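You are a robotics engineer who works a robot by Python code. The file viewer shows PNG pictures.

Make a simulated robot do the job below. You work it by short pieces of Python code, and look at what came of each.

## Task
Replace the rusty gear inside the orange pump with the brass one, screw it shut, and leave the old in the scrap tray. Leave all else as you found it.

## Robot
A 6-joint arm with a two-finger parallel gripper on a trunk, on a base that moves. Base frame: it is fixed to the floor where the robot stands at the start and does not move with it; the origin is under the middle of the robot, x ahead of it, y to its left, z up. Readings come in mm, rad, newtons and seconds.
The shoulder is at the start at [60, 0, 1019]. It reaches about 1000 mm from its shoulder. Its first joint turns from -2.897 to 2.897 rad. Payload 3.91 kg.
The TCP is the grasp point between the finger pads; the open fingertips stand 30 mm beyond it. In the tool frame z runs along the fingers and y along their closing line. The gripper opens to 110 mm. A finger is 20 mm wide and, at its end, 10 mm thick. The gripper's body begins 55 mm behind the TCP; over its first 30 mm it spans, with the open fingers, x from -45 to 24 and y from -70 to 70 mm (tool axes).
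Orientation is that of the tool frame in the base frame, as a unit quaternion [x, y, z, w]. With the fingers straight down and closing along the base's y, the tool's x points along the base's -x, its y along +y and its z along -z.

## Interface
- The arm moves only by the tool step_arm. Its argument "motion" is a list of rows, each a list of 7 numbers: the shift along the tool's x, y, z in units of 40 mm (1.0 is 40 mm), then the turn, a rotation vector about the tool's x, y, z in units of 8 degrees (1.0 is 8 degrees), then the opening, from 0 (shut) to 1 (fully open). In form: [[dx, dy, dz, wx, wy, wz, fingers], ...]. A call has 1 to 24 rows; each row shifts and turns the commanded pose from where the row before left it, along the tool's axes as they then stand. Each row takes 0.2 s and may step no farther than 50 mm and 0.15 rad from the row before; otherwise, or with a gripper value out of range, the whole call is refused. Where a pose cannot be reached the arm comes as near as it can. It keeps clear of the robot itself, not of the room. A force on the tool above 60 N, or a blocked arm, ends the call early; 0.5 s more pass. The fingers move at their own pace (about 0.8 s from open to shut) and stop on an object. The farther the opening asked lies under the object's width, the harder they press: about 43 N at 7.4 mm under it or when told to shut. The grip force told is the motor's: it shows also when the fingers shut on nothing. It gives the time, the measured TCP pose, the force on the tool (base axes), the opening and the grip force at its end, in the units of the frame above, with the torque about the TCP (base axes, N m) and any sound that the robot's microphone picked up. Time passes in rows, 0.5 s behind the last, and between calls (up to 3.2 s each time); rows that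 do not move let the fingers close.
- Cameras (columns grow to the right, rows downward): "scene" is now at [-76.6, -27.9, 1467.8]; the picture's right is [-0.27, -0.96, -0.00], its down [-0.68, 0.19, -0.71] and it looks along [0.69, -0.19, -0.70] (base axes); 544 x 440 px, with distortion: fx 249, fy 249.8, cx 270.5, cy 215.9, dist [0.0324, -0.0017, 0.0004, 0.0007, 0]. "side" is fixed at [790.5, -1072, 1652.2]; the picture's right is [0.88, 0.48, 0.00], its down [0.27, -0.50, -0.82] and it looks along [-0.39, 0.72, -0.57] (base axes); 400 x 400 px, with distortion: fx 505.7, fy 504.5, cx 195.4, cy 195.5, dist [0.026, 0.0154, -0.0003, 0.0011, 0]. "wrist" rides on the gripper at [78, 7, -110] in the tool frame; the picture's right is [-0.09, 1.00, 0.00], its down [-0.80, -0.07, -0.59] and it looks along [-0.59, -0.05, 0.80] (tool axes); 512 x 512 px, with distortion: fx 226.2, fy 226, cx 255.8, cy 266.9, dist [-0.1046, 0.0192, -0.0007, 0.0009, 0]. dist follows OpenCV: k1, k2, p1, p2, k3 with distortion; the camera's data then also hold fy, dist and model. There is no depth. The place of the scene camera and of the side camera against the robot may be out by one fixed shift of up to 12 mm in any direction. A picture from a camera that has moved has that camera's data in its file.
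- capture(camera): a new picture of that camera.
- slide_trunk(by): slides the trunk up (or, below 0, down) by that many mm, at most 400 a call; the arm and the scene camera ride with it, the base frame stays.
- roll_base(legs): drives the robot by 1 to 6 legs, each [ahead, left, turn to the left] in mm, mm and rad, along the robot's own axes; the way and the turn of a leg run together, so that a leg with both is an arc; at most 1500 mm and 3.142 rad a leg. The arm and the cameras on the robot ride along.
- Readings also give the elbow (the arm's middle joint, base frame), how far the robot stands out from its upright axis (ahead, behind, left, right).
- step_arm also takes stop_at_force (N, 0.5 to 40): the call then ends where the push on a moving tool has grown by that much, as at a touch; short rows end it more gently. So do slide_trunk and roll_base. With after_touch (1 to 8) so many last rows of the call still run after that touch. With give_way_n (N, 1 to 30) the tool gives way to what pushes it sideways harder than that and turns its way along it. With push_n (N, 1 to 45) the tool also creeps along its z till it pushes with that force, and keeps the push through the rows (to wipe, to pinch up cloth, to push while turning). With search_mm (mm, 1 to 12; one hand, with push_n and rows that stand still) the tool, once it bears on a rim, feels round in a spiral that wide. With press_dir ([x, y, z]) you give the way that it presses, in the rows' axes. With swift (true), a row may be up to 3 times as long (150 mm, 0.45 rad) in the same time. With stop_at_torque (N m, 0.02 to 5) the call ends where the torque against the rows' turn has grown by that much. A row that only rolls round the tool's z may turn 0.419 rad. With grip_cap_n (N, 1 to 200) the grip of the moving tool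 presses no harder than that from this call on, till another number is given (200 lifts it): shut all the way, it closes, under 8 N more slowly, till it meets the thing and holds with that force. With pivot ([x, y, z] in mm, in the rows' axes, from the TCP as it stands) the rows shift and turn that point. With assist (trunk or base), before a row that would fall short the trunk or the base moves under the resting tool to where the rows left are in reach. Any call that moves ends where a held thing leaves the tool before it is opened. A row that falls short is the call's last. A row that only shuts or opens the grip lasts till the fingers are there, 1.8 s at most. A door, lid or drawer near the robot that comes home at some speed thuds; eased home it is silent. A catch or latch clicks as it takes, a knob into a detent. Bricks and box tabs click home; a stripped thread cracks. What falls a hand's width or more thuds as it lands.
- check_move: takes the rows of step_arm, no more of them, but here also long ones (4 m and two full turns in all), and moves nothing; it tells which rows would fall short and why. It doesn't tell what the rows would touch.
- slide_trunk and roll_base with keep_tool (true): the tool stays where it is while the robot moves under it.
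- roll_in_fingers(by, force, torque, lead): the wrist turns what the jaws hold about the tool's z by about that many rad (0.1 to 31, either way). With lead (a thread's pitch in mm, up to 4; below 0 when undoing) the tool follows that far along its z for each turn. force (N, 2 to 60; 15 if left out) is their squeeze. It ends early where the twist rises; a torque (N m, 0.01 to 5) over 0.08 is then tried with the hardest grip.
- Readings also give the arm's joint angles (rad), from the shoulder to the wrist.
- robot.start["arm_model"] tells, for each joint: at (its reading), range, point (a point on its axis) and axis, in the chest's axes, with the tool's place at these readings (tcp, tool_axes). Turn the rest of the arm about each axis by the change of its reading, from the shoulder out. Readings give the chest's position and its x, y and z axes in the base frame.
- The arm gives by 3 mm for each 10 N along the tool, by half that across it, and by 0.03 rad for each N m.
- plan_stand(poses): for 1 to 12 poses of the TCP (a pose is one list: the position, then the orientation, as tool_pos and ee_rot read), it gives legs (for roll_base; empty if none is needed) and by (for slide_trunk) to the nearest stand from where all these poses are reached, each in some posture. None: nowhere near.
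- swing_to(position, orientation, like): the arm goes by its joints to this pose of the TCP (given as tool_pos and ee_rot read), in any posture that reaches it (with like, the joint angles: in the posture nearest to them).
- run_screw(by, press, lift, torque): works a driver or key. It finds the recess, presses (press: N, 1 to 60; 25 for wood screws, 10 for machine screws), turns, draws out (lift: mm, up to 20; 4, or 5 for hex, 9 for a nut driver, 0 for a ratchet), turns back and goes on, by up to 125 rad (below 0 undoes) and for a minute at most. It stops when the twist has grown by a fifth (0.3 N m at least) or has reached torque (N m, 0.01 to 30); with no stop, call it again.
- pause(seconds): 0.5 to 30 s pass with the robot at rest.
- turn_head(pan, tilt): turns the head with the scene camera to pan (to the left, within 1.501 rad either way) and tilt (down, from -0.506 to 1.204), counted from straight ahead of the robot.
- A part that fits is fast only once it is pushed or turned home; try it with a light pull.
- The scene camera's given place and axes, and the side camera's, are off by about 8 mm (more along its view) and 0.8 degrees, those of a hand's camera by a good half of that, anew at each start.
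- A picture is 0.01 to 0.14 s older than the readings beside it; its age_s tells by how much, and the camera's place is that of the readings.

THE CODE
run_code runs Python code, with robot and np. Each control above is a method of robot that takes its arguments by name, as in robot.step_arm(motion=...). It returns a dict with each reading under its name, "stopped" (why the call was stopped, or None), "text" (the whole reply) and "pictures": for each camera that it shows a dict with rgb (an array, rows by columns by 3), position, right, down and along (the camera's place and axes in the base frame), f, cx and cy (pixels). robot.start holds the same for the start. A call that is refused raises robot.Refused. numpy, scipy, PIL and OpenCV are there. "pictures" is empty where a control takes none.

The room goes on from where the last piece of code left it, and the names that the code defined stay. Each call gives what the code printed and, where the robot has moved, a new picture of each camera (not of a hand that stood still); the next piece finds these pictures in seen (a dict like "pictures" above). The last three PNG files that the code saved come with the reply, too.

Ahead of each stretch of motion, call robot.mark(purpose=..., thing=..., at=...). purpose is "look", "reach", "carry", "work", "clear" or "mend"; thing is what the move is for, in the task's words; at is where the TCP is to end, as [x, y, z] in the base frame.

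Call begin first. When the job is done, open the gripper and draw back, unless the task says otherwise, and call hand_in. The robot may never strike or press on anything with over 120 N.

Request:
begin()

```text
The code runs in /workdir/runs/start0.
time: 0.0
tool_pos: [58.1, -450.2, 1073.7]
ee_rot: [0.0, 1.0, 0.001, 0.0]
contact_force: [0.3, -0.4, -0.3]
moment: [0.0, -0.02, 0.01]
finger_gap: 109.9
grasp_force: 0.0
joint angles: [1.426, 0.384, 0.0, 1.494, 0.0, 1.262, -1.428]
elbow: [75.8, -113.9, 1434.4]
trunk travel left (down, up): [-434.0, 106.0]
robot x, y, heading: [1.2, -1.5, -0.002]
stands out: [280.0, 280.0, 280.0, 519.0]
chest position: [-0.2, -1.5, 1018.5]
chest axes: [[1.0, 0.0, 0.0004], [0.0, 1.0, 0.0013], [-0.0004, -0.0013, 1.0]]
head pan, tilt: [-0.269, 0.78]
at 0 s; pictures: scene, wrist, side
```

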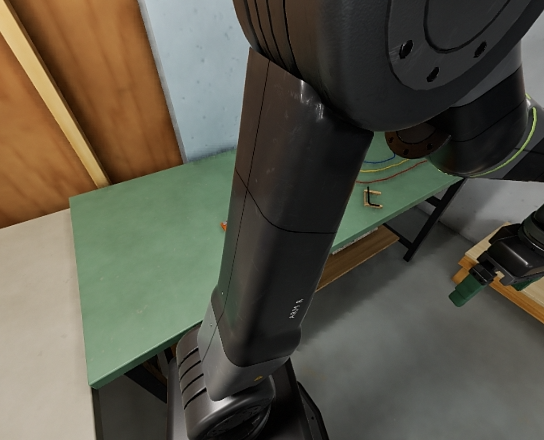

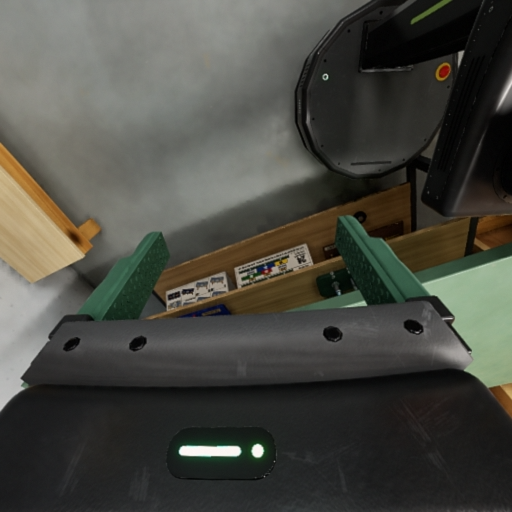

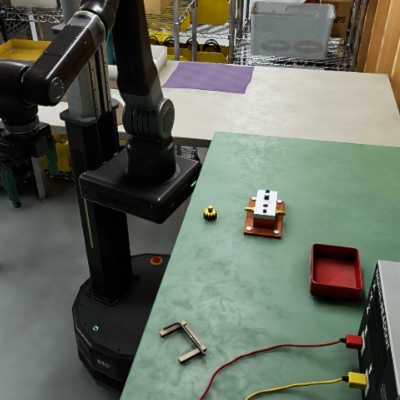

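```python
import numpy as np, cv2
from PIL import Image
s=robot.start
print(s.keys())
for k,v in s.items():
    if k not in('pictures',): print(k, v)
for k,p in s['pictures'].items():
    print(k,{a:(b if a!='rgb' else b.shape) for a,b in p.items()})
def crop(p,box,scale,name):
    im=Image.fromarray(p['rgb'] if isinstance(p,dict) else p).crop(box)
    im=im.resize((int(im.width*scale),int(im.height*scale)),Image.LANCZOS); im.save(name)
crop(s['pictures']['side'],(180,160,380,320),5,'a.png')
crop(s['pictures']['side'],(0,0,400,400),2.5,'b.png')
crop(s['pictures']['scene'],(0,0,544,440),2,'c.png')
```

```text
dict_keys(['stopped', 'text', 'time', 'tool_pos', 'ee_rot', 'contact_force', 'moment', 'finger_gap', 'grasp_force', 'joint angles', 'elbow', 'trunk travel left (down, up)', 'robot x, y, heading', 'stands out', 'chest position', 'chest axes', 'head pan, tilt', 'pictures', 'arm_model'])
stopped None
text time: 0.0
tool_pos: [58.1, -450.2, 1073.7]
ee_rot: [0.0, 1.0, 0.001, 0.0]
contact_force: [0.3, -0.4, -0.3]
moment: [0.0, -0.02, 0.01]
finger_gap: 109.9
grasp_force: 0.0
joint angles: [1.426, 0.384, 0.0, 1.494, 0.0, 1.262, -1.428]
elbow: [75.8, -113.9, 1434.4]
trunk travel left (down, up): [-434.0, 106.0]
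robot x, y, heading: [1.2, -1.5, -0.002]
stands out: [280.0, 280.0, 280.0, 519.0]
chest position: [-0.2, -1.5, 1018.5]
chest axes: [[1.0, 0.0, 0.0004], [0.0, 1.0, 0.0013], [-0.0004, -0.0013, 1.0]]
head pan, tilt: [-0.269, 0.78]
time 0.0
tool_pos [58.1, -450.2, 1073.7]
ee_rot [0.0, 1.0, 0.001, 0.0]
contact_force [0.3, -0.4, -0.3]
moment [0.0, -0.02, 0.01]
finger_gap 109.9
grasp_force 0.0
joint angles [1.426, 0.384, 0.0, 1.494, 0.0, 1.262, -1.428]
elbow [75.8, -113.9, 1434.4]
trunk travel left (down, up) [-434.0, 106.0]
robot x, y, heading [1.2, -1.5, -0.002]
stands out [280.0, 280.0, 280.0, 519.0]
chest position [-0.2, -1.5, 1018.5]
chest axes [[1.0, 0.0, 0.0004], [0.0, 1.0, 0.0013], [-0.0004, -0.0013, 1.0]]
head pan, tilt [-0.269, 0.78]
arm_model {'at': [1.42646, 0.3845, 0.0, 1.4947, 0.0, 1.26187, -1.42698], 'range': [[-2.86234, 2.86234], [-1.46608, 2.05949], [0.0, 0.0], [0.03491, 2.6529], [-2.86234, 2.86234], [-2.00713, 2.00713], [-3.00197, 3.00197]], 'point': [[60.3, 1.1, -179.9], [60.4, 1.4, 0.1], [67.4, -46.4, 119.7], [77.1, -111.8, 417.6], [90.7, -205.5, 335.1], [59.8, -445.8, 261.1], [59.7, -445.9, 191.1]], 'axis': [[-0.0004, -0.0013, -1.0], [0.9896, 0.1438, -0.0006], [0.0, 0.0, 0.0], [0.9896, 0.1438, -0.0006], [0.1369, -0.9433, -0.3024], [0.9896, 0.1438, -0.0006], [-0.0003, -0.0017, -1.0]], 'slides': [False, False, False, False, False, False, False], 'tcp': [59.7, -446.2, 56.1], 'tool_axes': [[-1.0, -0.0005, 0.0003], [-0.0005, 1.0, -0.0017], [-0.0003, -0.0017, -1.0]]}
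scene {'position': array([ -76.6,  -27.9, 1467.8]), 'right': array([-0.266 , -0.964 , -0.0014]), 'down': array([-0.6776,  0.188 , -0.711 ]), 'along': array([ 0.6857, -0.1882, -0.7032]), 'f': 249.0, 'cx': 270.5, 'cy': 215.9, 'fy': 249.8, 'dist': array([ 0.0324, -0.0017,  0.0004,  0.0007,  0.    ]), 'model': 'radial', 'age_s': 0.109, 'rgb': (440, 544, 3)}
wrist {'position': array([ -18.4, -443.2, 1184.1]), 'right': array([0.0892, 0.9961, 0.0015]), 'down': array([ 0.8008, -0.0726,  0.5945]), 'along': array([ 0.5923, -0.0518, -0.8041]), 'f': 226.2, 'cx': 255.8, 'cy': 266.9, 'fy': 226.0, 'dist': array([-0.1046,  0.0192, -0.0007,  0.0009,  0.    ]), 'model': 'radial', 'age_s': 0.111, 'rgb': (512, 512, 3)}
side {'position': array([  790.5, -1072. ,  1652.2]), 'right': array([0.8769, 0.4807, 0.    ]), 'down': array([ 0.2748, -0.5013, -0.8205]), 'along': array([-0.3945,  0.7195, -0.5717]), 'f': 505.7, 'cx': 195.4, 'cy': 195.5, 'fy': 504.5, 'dist': array([ 0.026 ,  0.0154, -0.0003,  0.0011,  0.    ]), 'model': 'radial', 'age_s': 0.112, 'rgb': (400, 400, 3)}
at 0 s; pictures: a.png, b.png, c.png
```

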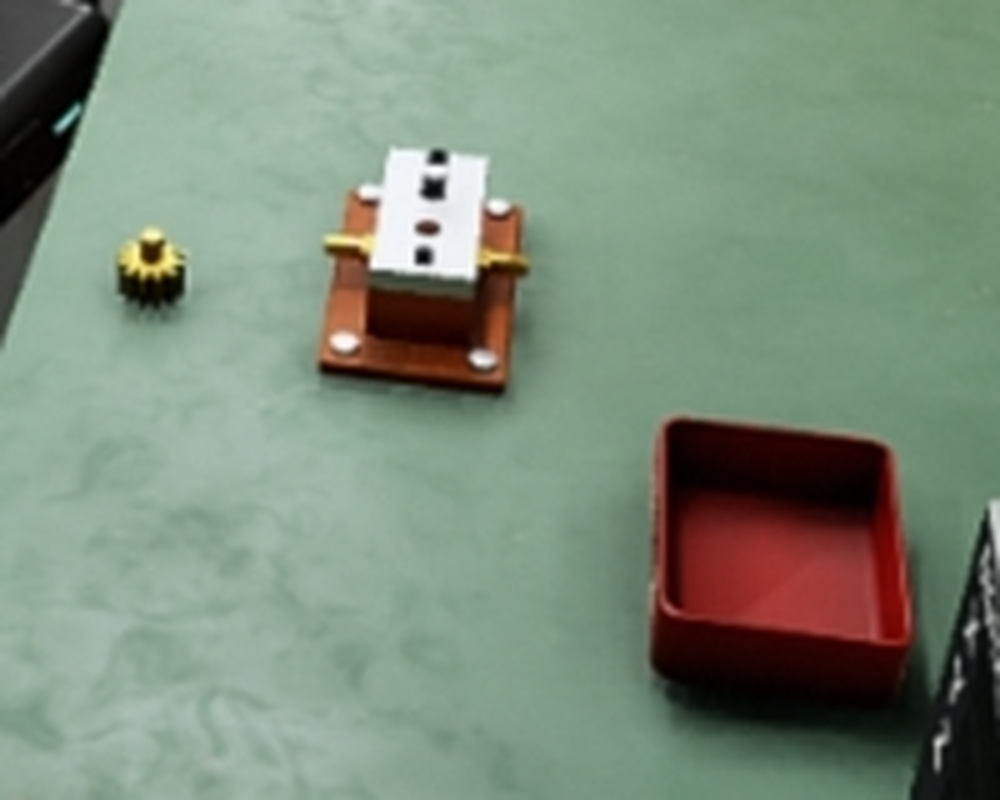

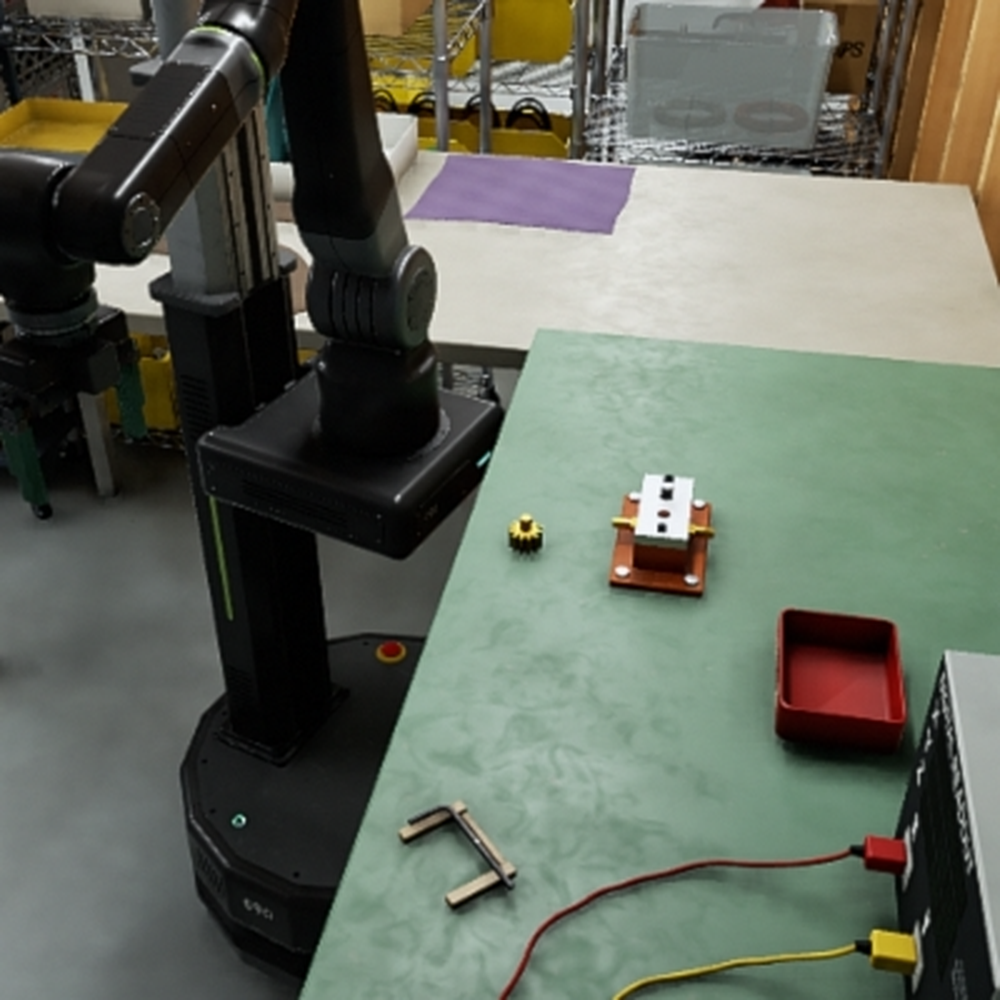

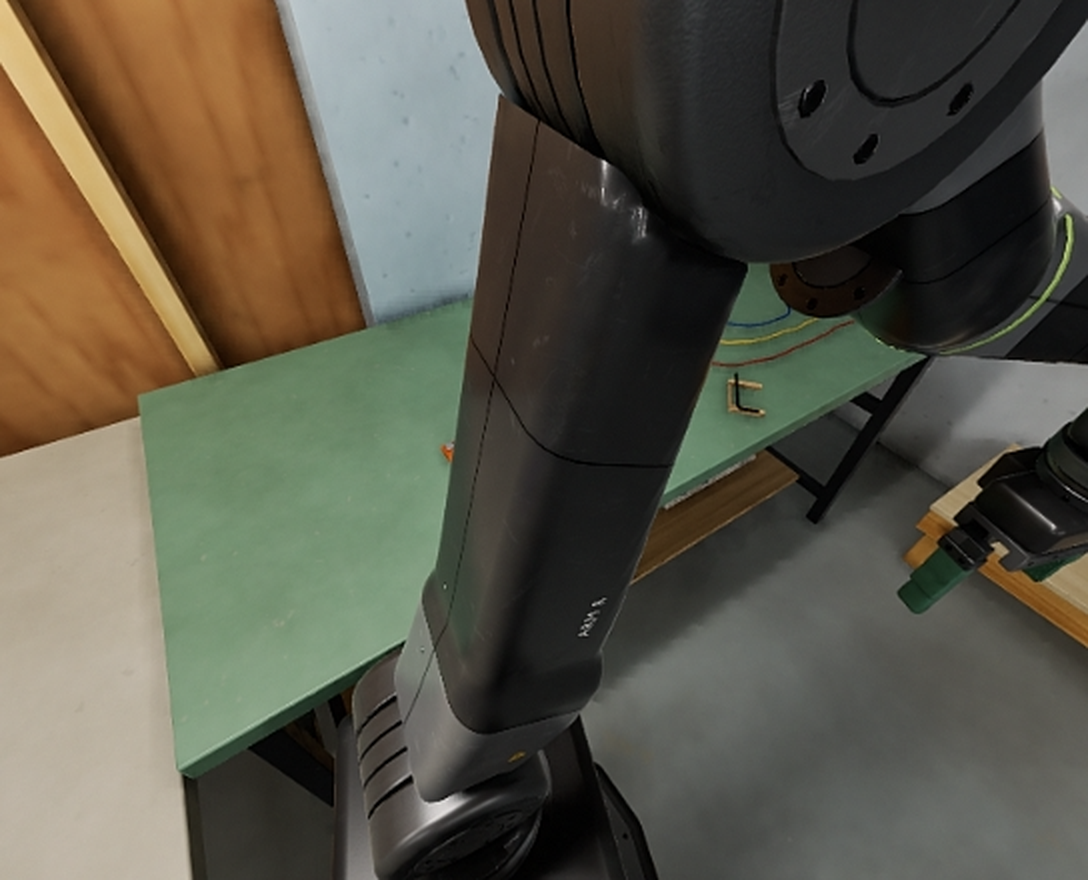

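```python
from scipy.spatial.transform import Rotation as Rot
np.set_printoptions(precision=3,suppress=True,linewidth=160)
def Kd(p): return np.array([[p['f'],0,p['cx']],[0,p.get('fy',p['f']),p['cy']],[0,0,1.]]), np.array(p.get('dist',np.zeros(5)),float)
def Rc(p):
    R=np.array([p['right'],p['down'],p['along']],float).T
    u,_,vt=np.linalg.svd(R); return u@vt
def ray(p,uv):
    K,d=Kd(p)
    n=cv2.undistortPointsIter(np.array([[uv]],float),K,d,None,None,(3,100,1e-9))[0,0]
    v=Rc(p)@np.array([n[0],n[1],1.]); return np.array(p['position'],float),v/np.linalg.norm(v)
def onz(p,uv,z):
    o,v=ray(p,uv); return o+v*(z-o[2])/v[2]
def proj(p,X):
    K,d=Kd(p); X=np.atleast_2d(np.array(X,float))
    Xc=(X-np.array(p['position']))@Rc(p)
    return cv2.projectPoints(Xc,np.zeros(3),np.zeros(3),K,d)[0][:,0]
def tri(obs):
    A=np.zeros((3,3));b=np.zeros(3);rs=[ray(p,uv) for p,uv in obs]
    for o,v in rs:
        M=np.eye(3)-np.outer(v,v);A+=M;b+=M@o
    X=np.linalg.solve(A,b)
    return X,[round(float(np.linalg.norm(np.cross(X-o,v))),2) for o,v in rs]
S0=s['pictures']
def avg(cam,n=6):
    ps=[robot.capture(camera=cam)['pictures'][cam] for i in range(n)]
    p=dict(ps[-1]); p['rgb']=np.mean([q['rgb'].astype(float) for q in ps],0).round().astype(np.uint8); return p
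sd=avg('side'); sc=avg('scene')
print('table corner',tri([(sd,(538/2.5-.5,330/2.5-.5)),(sc,(178/2-.5,766/2-.5))]))
crop(sd,(150,305,220,375),12,'a.png')
crop(sc,(350,175,400,225),16,'b.png')
crop(sd,(195,175,295,250),10,'c.png')
```

```text
table corner (array([135.286, 276.28 , 876.306]), [12.24, 12.24])
at 0 s; pictures: a.png, b.png, c.png
```

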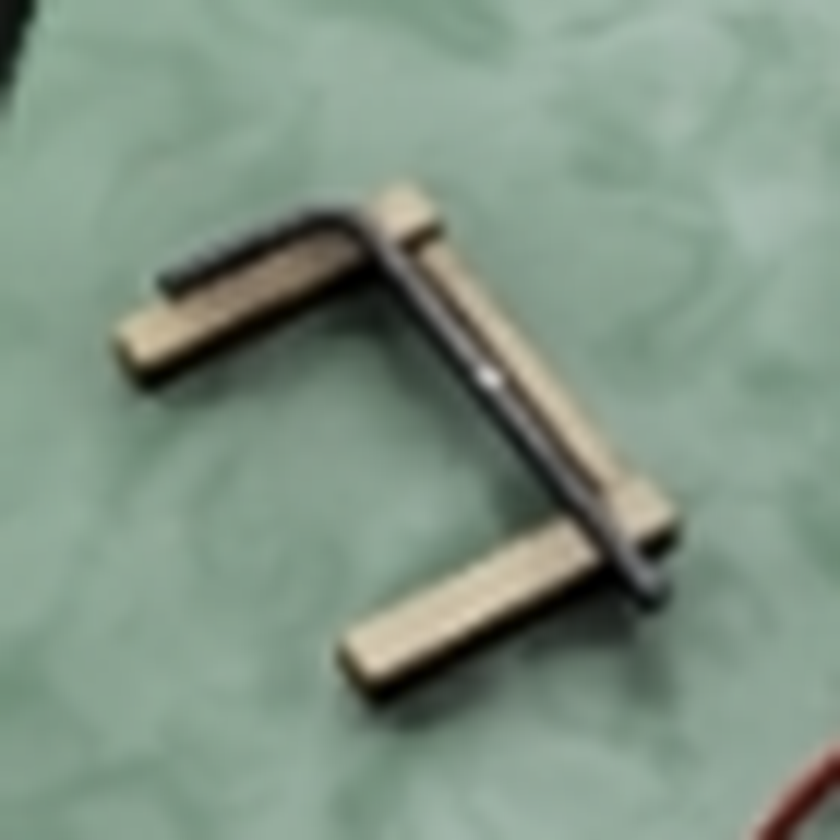

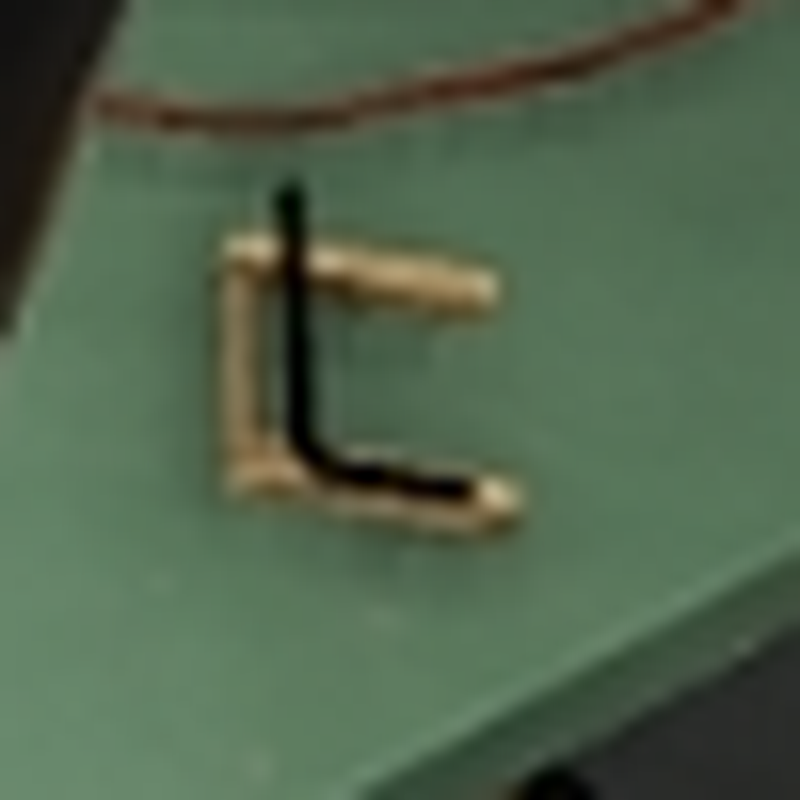

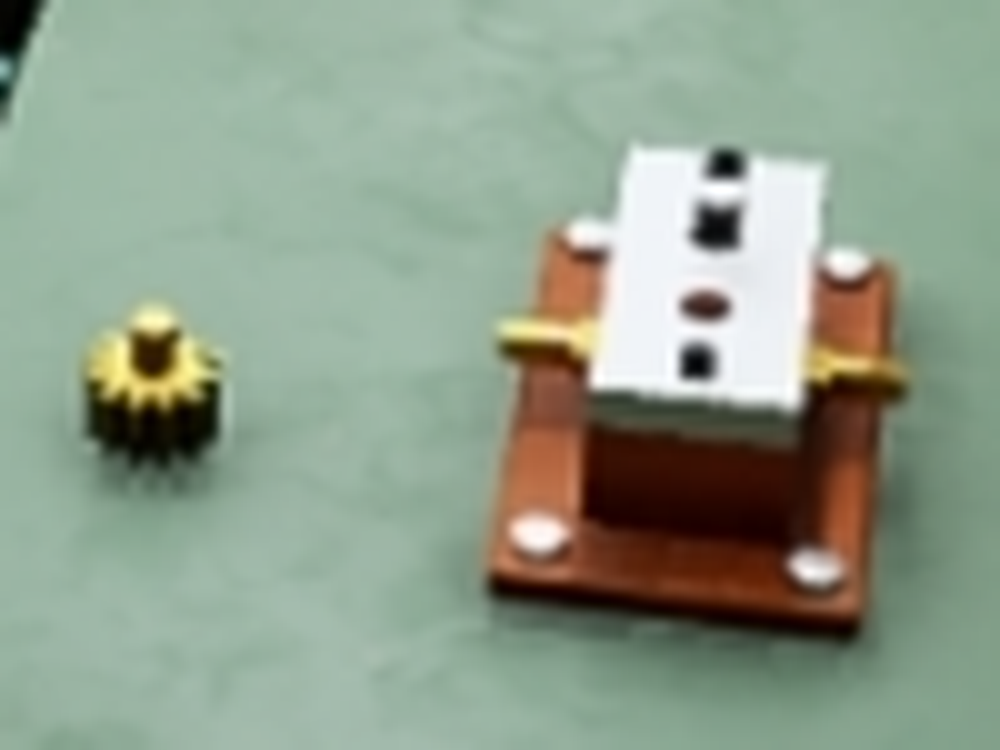

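```python
def U(box,sc_,x,y): return (box[0]+x/sc_-.5, box[1]+y/sc_-.5)
A=lambda x,y:U((150,305),12,x,y); B=lambda x,y:U((350,175),16,x,y); C=lambda x,y:U((195,175),10,x,y)
for n,a,b in [('long tip',A(655,598),B(290,185)),('short tip',A(163,288),B(475,492)),('bend',A(335,215),B(310,462)),('rail1 end',A(130,345),B(510,497)),('rail2 end',A(358,660),B(492,285))]:
    print(n,tri([(sd,a),(sc,b)]))
print('pump corner',tri([(sd,C(550,232)),(sc,(443/2-.5,449/2-.5))]))
for zt in (860,875):
    print(zt)
    for n,a,h in [('gear',C(155,440),0),('plate fl',C(490,590),0),('plate fr',C(858,630),0),('plate br',C(897,268),8),('plate bl',C(550,232),8),('screw1',C(697,352),56),('screw2',C(726,152),56),('hole',C(705,305),50),('knob',C(718,240),50),('tray',(335,272),20),('long',A(655,598),12),('short',A(163,288),12),('bend',A(345,200),12)]:
        print(n,onz(sd,a,zt+h))
    for uv in [(215,132),(120,399),(378,260)]: print(onz(sd,uv,zt))
```

```text
long tip (array([ 526.161, -558.628,  905.156]), [0.33, 0.33])
short tip (array([ 428.681, -542.829,  901.62 ]), [2.06, 2.06])
bend (array([ 445.599, -516.034,  901.198]), [0.83, 0.83])
rail1 end (array([ 428.445, -552.269,  898.027]), [1.96, 1.96])
rail2 end (array([ 489.679, -586.748,  899.498]), [1.98, 1.98])
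pump corner (array([420.437, -44.898, 922.234]), [37.9, 37.9])
860
gear [ 326.678 -147.887  860.   ]
plate fl [ 427.309 -162.27   860.   ]
plate fr [ 512.458 -133.139  860.   ]
plate br [469.97   4.91 868.  ]
plate bl [382.221 -24.116 868.   ]
screw1 [ 459.352 -118.     916.   ]
screw2 [432.526 -33.254 916.   ]
hole [450.828 -90.854 910.   ]
knob [442.946 -62.983 910.   ]
tray [ 666.516 -210.788  880.   ]
long [ 514.661 -535.578  872.   ]
short [ 415.939 -520.431  872.   ]
bend [ 432.622 -490.228  872.   ]
[122.436 282.765 860.   ]
[ 426.183 -679.252  860.   ]
[ 738.368 -101.435  860.   ]
875
gear [ 335.461 -165.385  875.   ]
plate fl [ 434.186 -179.495  875.   ]
plate fr [ 517.723 -150.916  875.   ]
plate br [476.101 -15.688 883.   ]
plate bl [390.03  -44.159 883.   ]
screw1 [ 466.1   -137.437  931.   ]
screw2 [439.82  -54.418 931.   ]
hole [ 457.692 -110.683  925.   ]
knob [449.97  -83.376 925.   ]
tray [ 668.924 -227.517  895.   ]
long [ 519.964 -545.891  887.   ]
short [ 423.14  -531.036  887.   ]
bend [ 439.503 -501.413  887.   ]
[135.085 257.113 875.   ]
[ 433.082 -686.689  875.   ]
[ 739.355 -119.812  875.   ]
at 0 s; pictures: none, as the robot has not moved
```

```python
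import pickle
from scipy.spatial.transform import Slerp
from scipy.optimize import least_squares
AM=s['arm_model']
last=s
LOG=[]
def upd(r,show=True):
    global last
    last=r; LOG.append({k:v for k,v in r.items() if k!='pictures'})
    if show:
        print('t',r['time'],'pos',r['tool_pos'],'q',r['ee_rot'],'F',r['contact_force'],'M',r['moment'],'gap',r['finger_gap'],'grip',r['grasp_force'],'stop',r['stopped'])
        print('   j',r['joint angles'],'trunk',r['trunk travel left (down, up)'],{k:v for k,v in r.items() if k not in s and k!='pictures'})
    return r
def fk_chest(q,upto=7):
    R=np.eye(3);t=np.zeros(3);pts=[]
    for i in range(upto):
        p=np.array(AM['point'][i]);a=np.array(AM['axis'][i]);pts.append(R@p+t)
        if np.linalg.norm(a)<.5: continue
        Ri=Rot.from_rotvec(a/np.linalg.norm(a)*(q[i]-AM['at'][i])).as_matrix()
        t=t+R@(p-Ri@p);R=R@Ri
    return R@np.array(AM['tcp'])+t,R@np.array(AM['tool_axes']).T,pts
def fk(q,r=None):
    r=r or last
    Cx=np.array(r['chest axes']).T;c=np.array(r['chest position'])
    p,R,pts=fk_chest(q);return Cx@p+c,Cx@R,[Cx@x+c for x in pts]
def ik(p,R,q0=None):
    q0=np.array(last['joint angles'] if q0 is None else q0,float);idx=[0,1,3,4,5,6];rg=np.array(AM['range'])[idx]
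    def f(x):
        q=q0.copy();q[idx]=x;pp,RR,_=fk(q);return np.r_[pp-p,300*Rot.from_matrix(RR.T@R).as_rotvec()]
    o=least_squares(f,np.clip(q0[idx],rg[:,0]+1e-3,rg[:,1]-1e-3),bounds=(rg[:,0],rg[:,1]));q=q0.copy();q[idx]=o.x
    return q,float(np.linalg.norm(o.fun))
def cur(r=None):
    r=r or last
    return np.array(r['tool_pos'],float),Rot.from_quat(r['ee_rot']).as_matrix()
def Rz(d): return Rot.from_euler('z',d,degrees=True).as_matrix()
def Rax(a,d): a=np.array(a,float);return Rot.from_rotvec(a/np.linalg.norm(a)*np.radians(d)).as_matrix()
R0=np.diag([-1.,1,-1])
def down(yaw): return Rz(yaw)@R0
GRIP=1.0
def to_rows(poses,start=None):
    p,R=start or cur();rows=[]
    for pp,RR,g in poses:
        rows.append([*(R.T@(pp-p)/40),*(np.degrees(Rot.from_matrix(R.T@RR).as_rotvec())/8),g]);p,R=pp,RR
    return [[float(x) for x in r] for r in rows]
def plan(wps,g=None,v=40,w=0.12,start=None,blend=0.0,nmin=2):
    # wps: list of (p,R); smooth eased path, corners rounded
    p,R=start or cur();g=GRIP if g is None else g
    P=[p]+[np.array(a[0],float) for a in wps];Rs=[R]+[a[1] for a in wps]
    L=[max(np.linalg.norm(P[i+1]-P[i])/v,Rot.from_matrix(Rs[i].T@Rs[i+1]).magnitude()/w,1e-3) for i in range(len(wps))]
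    T=np.r_[0,np.cumsum(L)];sl=Slerp(T,Rot.from_matrix(np.array(Rs)));P=np.array(P)
    n=max(nmin,int(np.ceil(T[-1]+1.2)))
    wt=np.ones(n)
    if n>=3: wt[0]=.5;wt[-1]=.4
    ts=np.clip(np.cumsum(wt)/wt.sum()*T[-1],0,T[-1]);out=[]
    for t in ts:
        b=min(blend,t,T[-1]-t);tt=np.clip(np.linspace(t-b,t+b,9),0,T[-1])
        out.append((np.array([np.interp(tt,T,P[:,k]).mean() for k in range(3)]),sl(tt).mean().as_matrix(),g))
    return out
def go(wps,g=None,v=40,w=0.12,blend=0.0,nmin=2,show=True,start=None,**kw):
    global GRIP
    if isinstance(wps,tuple): wps=[wps]
    rows=to_rows(plan(wps,g,v,w,start=start,blend=blend,nmin=nmin),start)
    if g is not None: GRIP=g
    k=int(np.ceil(len(rows)/24));m=int(np.ceil(len(rows)/k))
    for i in range(0,len(rows),m):
        r=upd(robot.step_arm(motion=rows[i:i+m],**kw),show)
        if r['stopped']: break
    return r
V={}
def snap(name,cams=('wrist',),n=6):
    for c in cams:
        p=avg(c,n);p['tp'],p['tR']=cur();p['gap']=last['finger_gap'];p['q']=last['joint angles'];V[name if c=='wrist' else name+'_'+c]=p
    return V.get(name)
snap('start')
robot.mark(purpose='reach',thing='hex key',at=[484,-536,930])
r=go((np.array([390,-515,1035.]),down(-22)),g=0.3)
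print(r['text'],list(r['pictures']))
p=snap('k1',('wrist','side','scene'));crop(p,(0,0,512,340),2,'a.png')
```

```text
t 3.1 pos [391.1, -513.2, 1036.9] q [0.191, 0.982, 0.0, 0.0] F [-0.4, 0.0, -0.6] M [0.02, 0.02, 0.01] gap 32.7 grip 0.0 stop None
   j [0.888, 0.766, 0.0, 1.004, 0.0, 1.372, -0.506] trunk [-434.0, 106.0] {"joints allow a turn about the tool's z of": [3.491, -2.443]}
time: 3.1
tool_pos: [391.1, -513.2, 1036.9]
ee_rot: [0.191, 0.982, 0.0, 0.0]
contact_force: [-0.4, 0.0, -0.6]
moment: [0.02, 0.02, 0.01]
finger_gap: 32.7
grasp_force: 0.0
joint angles: [0.888, 0.766, 0.0, 1.004, 0.0, 1.372, -0.506]
elbow: [225.5, -203.4, 1362.9]
joints allow a turn about the tool's z of: [3.491, -2.443]
trunk travel left (down, up): [-434.0, 106.0]
robot x, y, heading: [1.2, -1.5, -0.002]
stands out: [494.0, 280.0, 280.0, 574.0]
chest position: [0.8, -1.7, 1019.7]
chest axes: [[1.0, 0.0, -0.0007], [0.0, 1.0, 0.0017], [0.0007, -0.0017, 1.0]]
head pan, tilt: [-0.269, 0.78] []
at 3 s; pictures: scene, wrist, side, a.png
```

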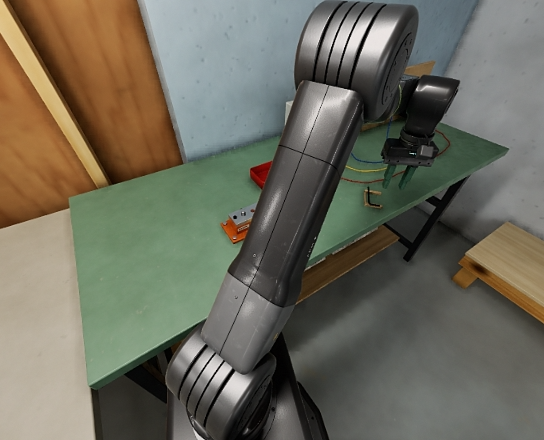

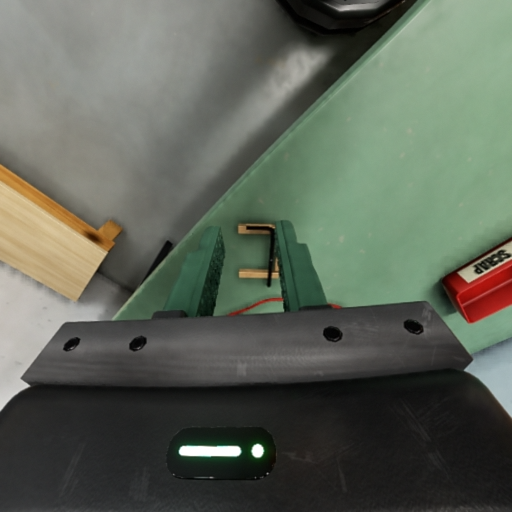

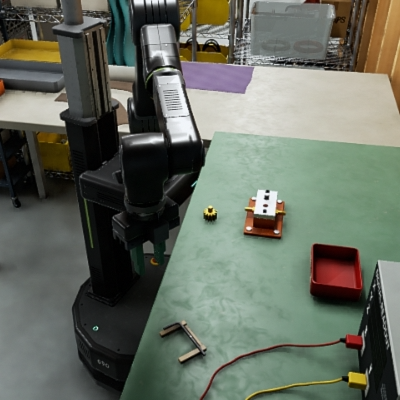

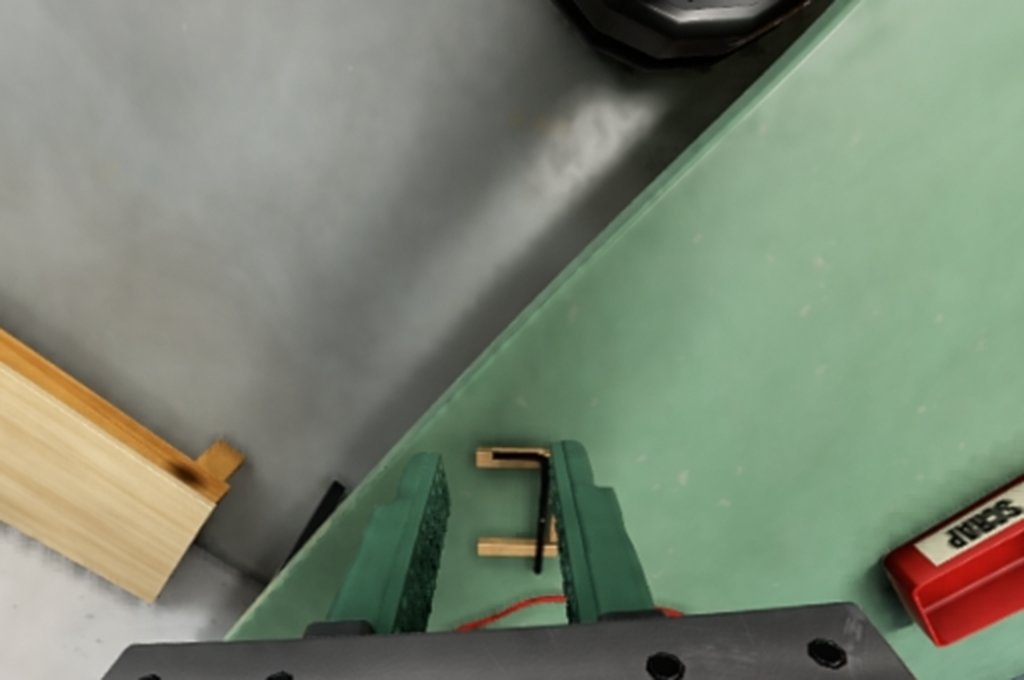

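```python
p=V['k1'];crop(p,(200,205,310,300),10,'a.png');crop(V['k1_scene'],(210,190,270,250),14,'b.png');crop(V['k1_side'],(95,130,215,300),6,'c.png')
for z in (890,900):
  for uv in [(269,286),(246.5,227.5),(273,228)]: print(onz(p,uv,z))
```

```text
[ 533.349 -561.609  890.   ]
[ 431.786 -545.528  890.   ]
[ 447.553 -516.054  890.   ]
[ 525.158 -558.312  900.   ]
[ 427.533 -542.855  900.   ]
[ 442.688 -514.524  900.   ]
at 3 s; pictures: a.png, b.png, c.png
```

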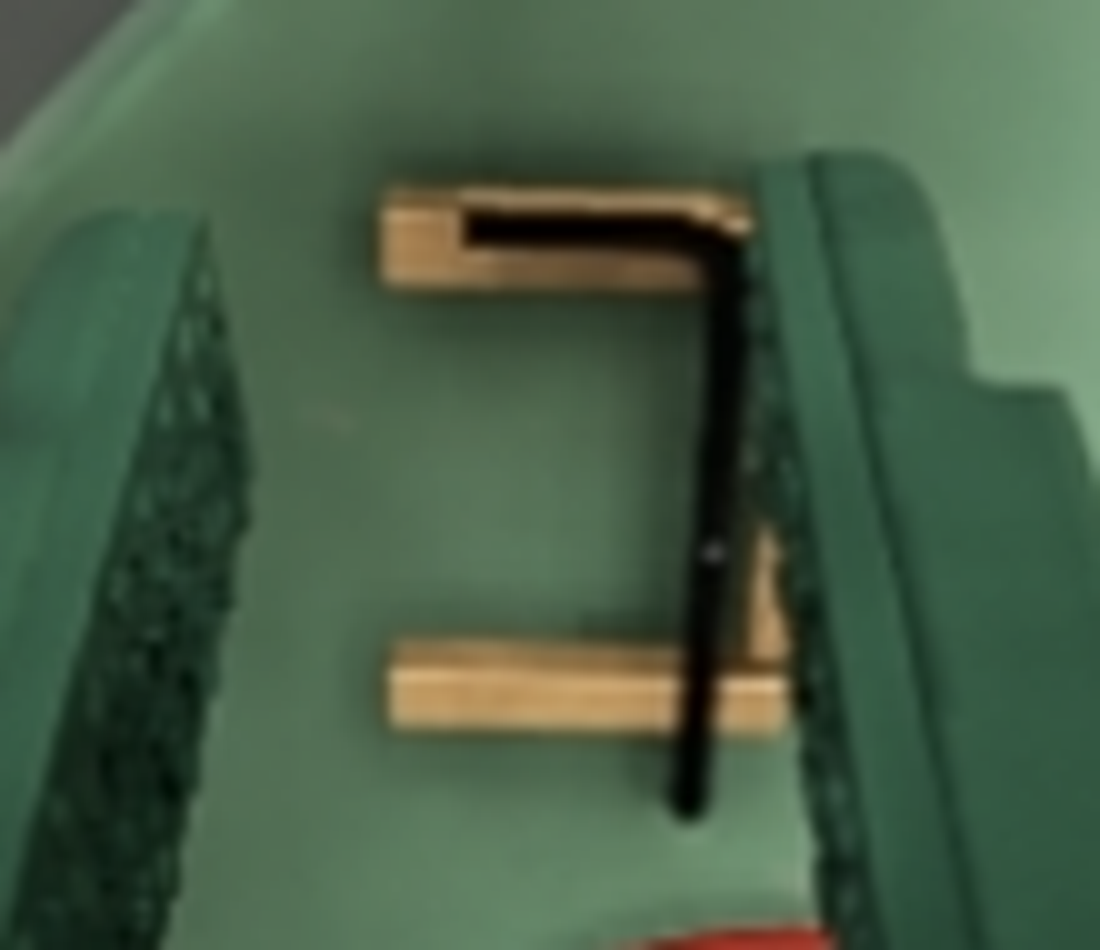

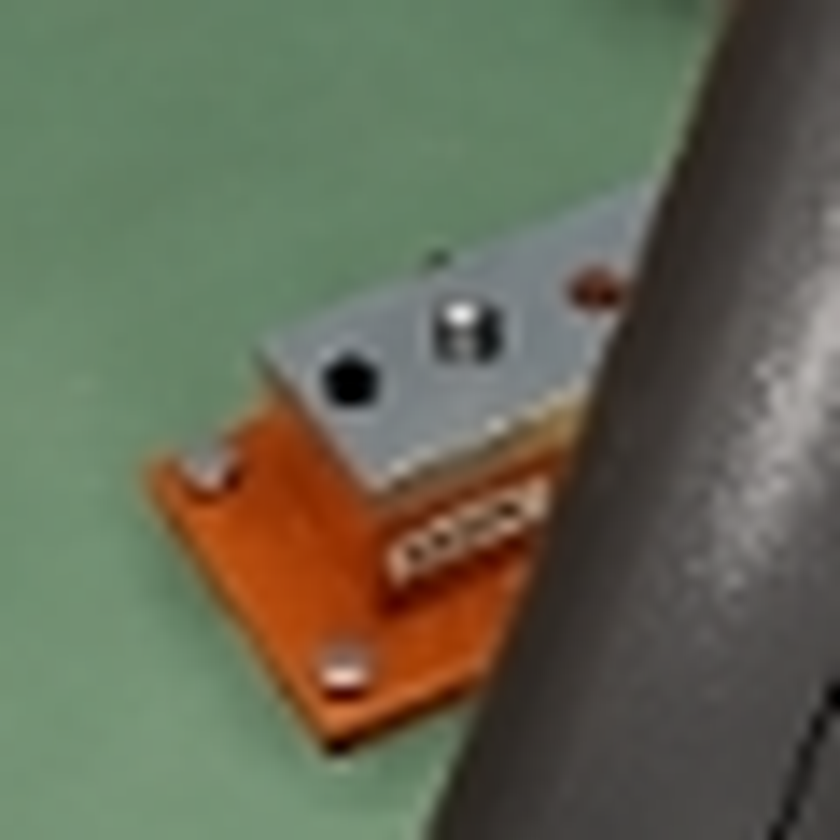

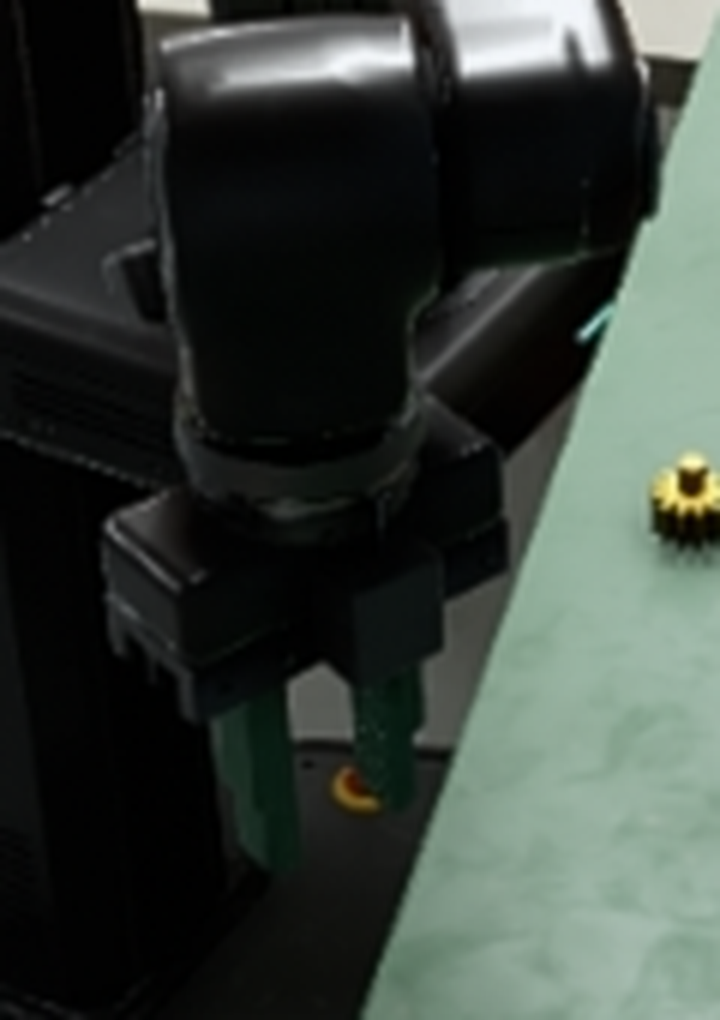

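```python
r=go((np.array([482,-535.5,962.]),down(-28)))
p=snap('k2',('wrist','side','scene'));crop(p,(196,130,336,290),7,'a.png');crop(V['k2_side'],(130,250,240,375),8,'c.png')
```

```text
t 4.5 pos [482.5, -534.5, 962.6] q [0.243, 0.97, 0.0, 0.0] F [-0.7, -0.4, -0.1] M [0.02, -0.03, 0.01] gap 32.7 grip 0.1 stop None
   j [0.806, 0.998, 0.0, 0.789, 0.0, 1.351, -0.316] trunk [-434.0, 106.0] {"joints allow a turn about the tool's z of": [3.316, -2.618]}
at 5 s; pictures: scene, wrist, side, a.png, c.png
```

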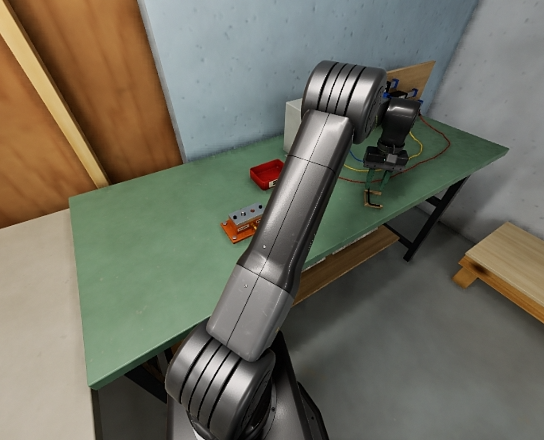

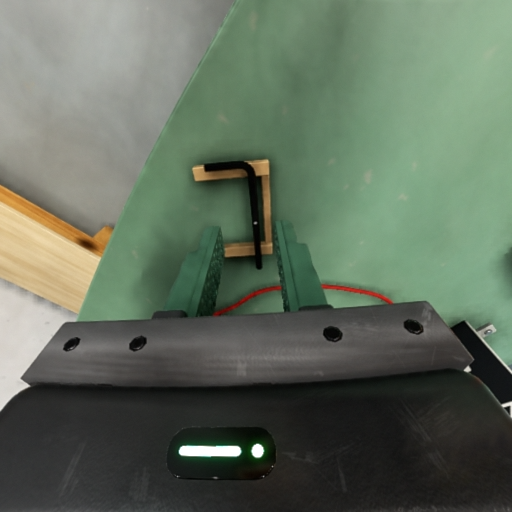

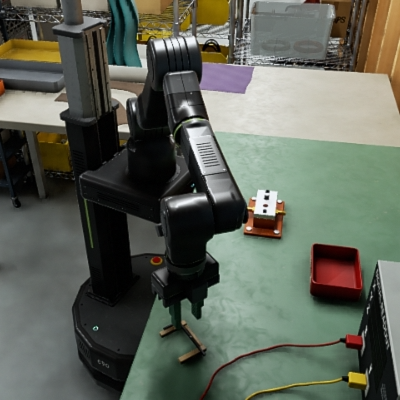

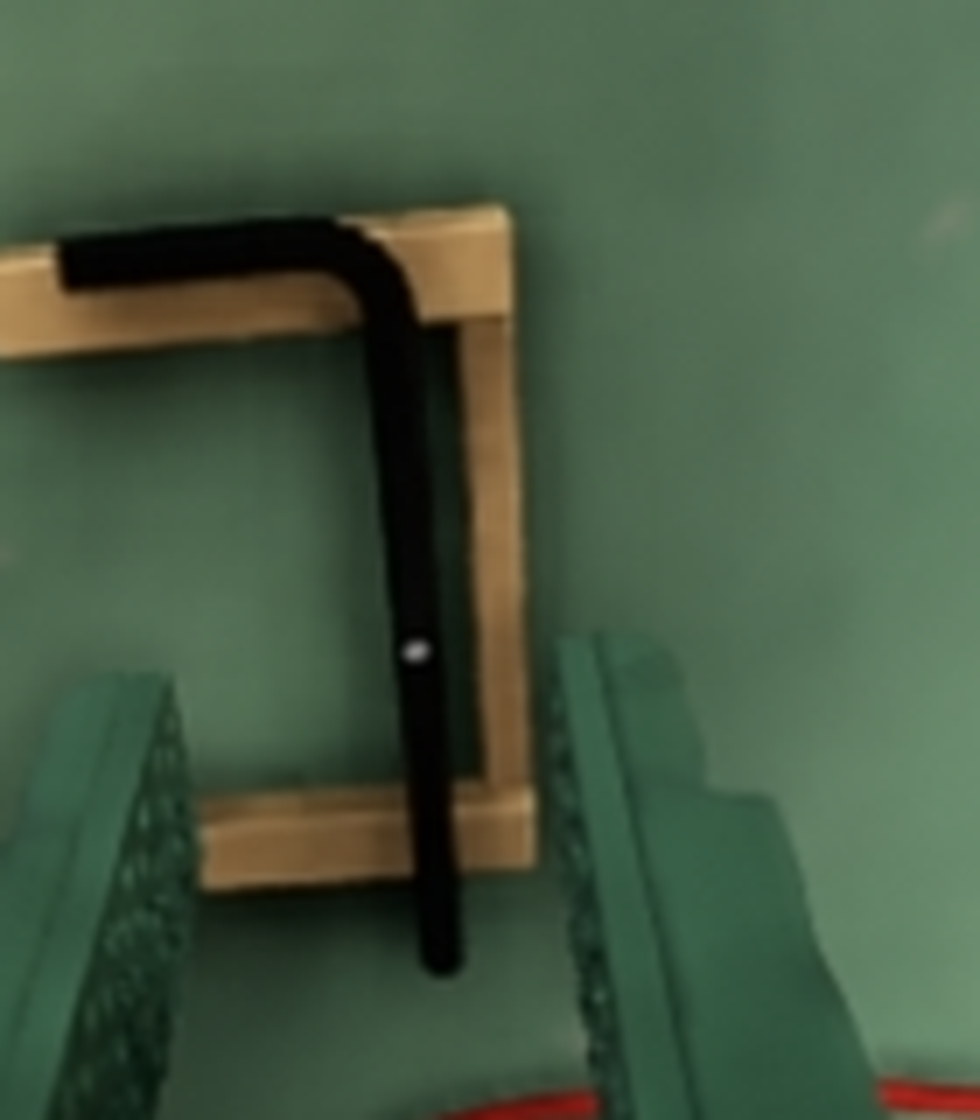

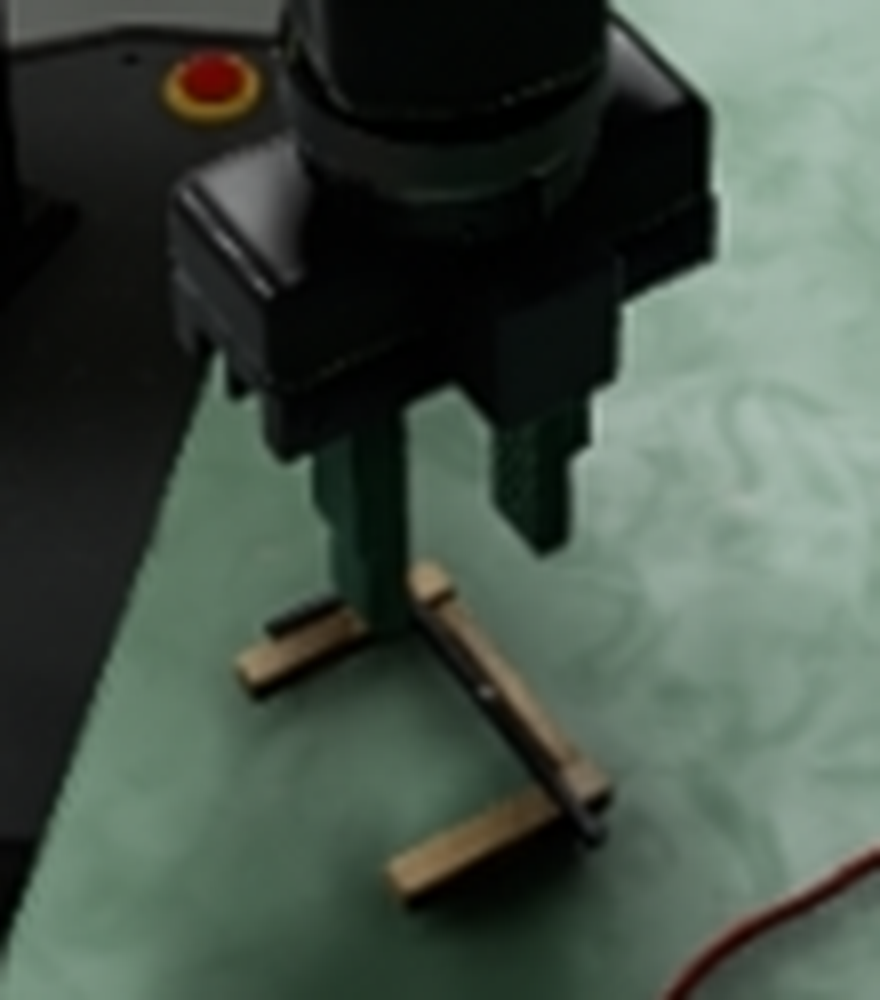

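```python
def avgf(cam,n=16):
    return np.mean([robot.capture(camera=cam)['pictures'][cam]['rgb'].astype(float) for i in range(n)],0)
def gam(a,g=0.45,hi=255): return (np.clip(np.asarray(a,float)/hi,0,1)**g*255).astype(np.uint8)
f=avgf('wrist',24)
crop(gam(f,0.6,90),(185,150,285,280),8,'a.png')
crop(V['k2'],(185,150,285,280),8,'b.png')
crop(gam(sd['rgb'],0.6,160),(150,305,220,375),12,'c.png')
K1=lambda x,y:U((200,205),10,x,y);K2=lambda x,y:U((196,130),7,x,y)
for n,a,b in [('label',K1(713,552),K2(415,651)),('short tip',K1(464,229),K2(60,266)),('long tip',K1(688,822),K2(442,976)),('rail2 far right',K1(786,733),K2(535,866))]:
    print(n,tri([(V['k1'],a),(V['k2'],b)]))
p=V['k2'];print((p['position']-p['tp'])@p['tR'], p['tR'].T@Rc(p))
for X in [(10,-16.35,30),(10,16.35,30),(-10,-16.35,30),(-10,16.35,30)]:
    print(X,(proj(p,p['tp']+p['tR']@np.array(X))+.5-[196,130])*7)
```

```text
label (array([ 483.639, -535.987,  900.383]), [0.42, 0.42])
short tip (array([ 426.619, -542.657,  900.832]), [0.54, 0.54])
long tip (array([ 527.8  , -560.327,  897.439]), [0.33, 0.33])
rail2 far right (array([ 520.222, -540.967,  895.698]), [0.45, 0.45])
[  79.301    7.5   -109.2  ] [[-0.087 -0.801 -0.592]
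 [ 0.996 -0.07  -0.052]
 [ 0.    -0.595  0.804]]
(10, -16.35, 30) [[241.113 700.437]]
(10, 16.35, 30) [[575.922 673.952]]
(-10, -16.35, 30) [[270.049 870.848]]
(-10, 16.35, 30) [[581.893 848.006]]
at 5 s; pictures: a.png, b.png, c.png
```

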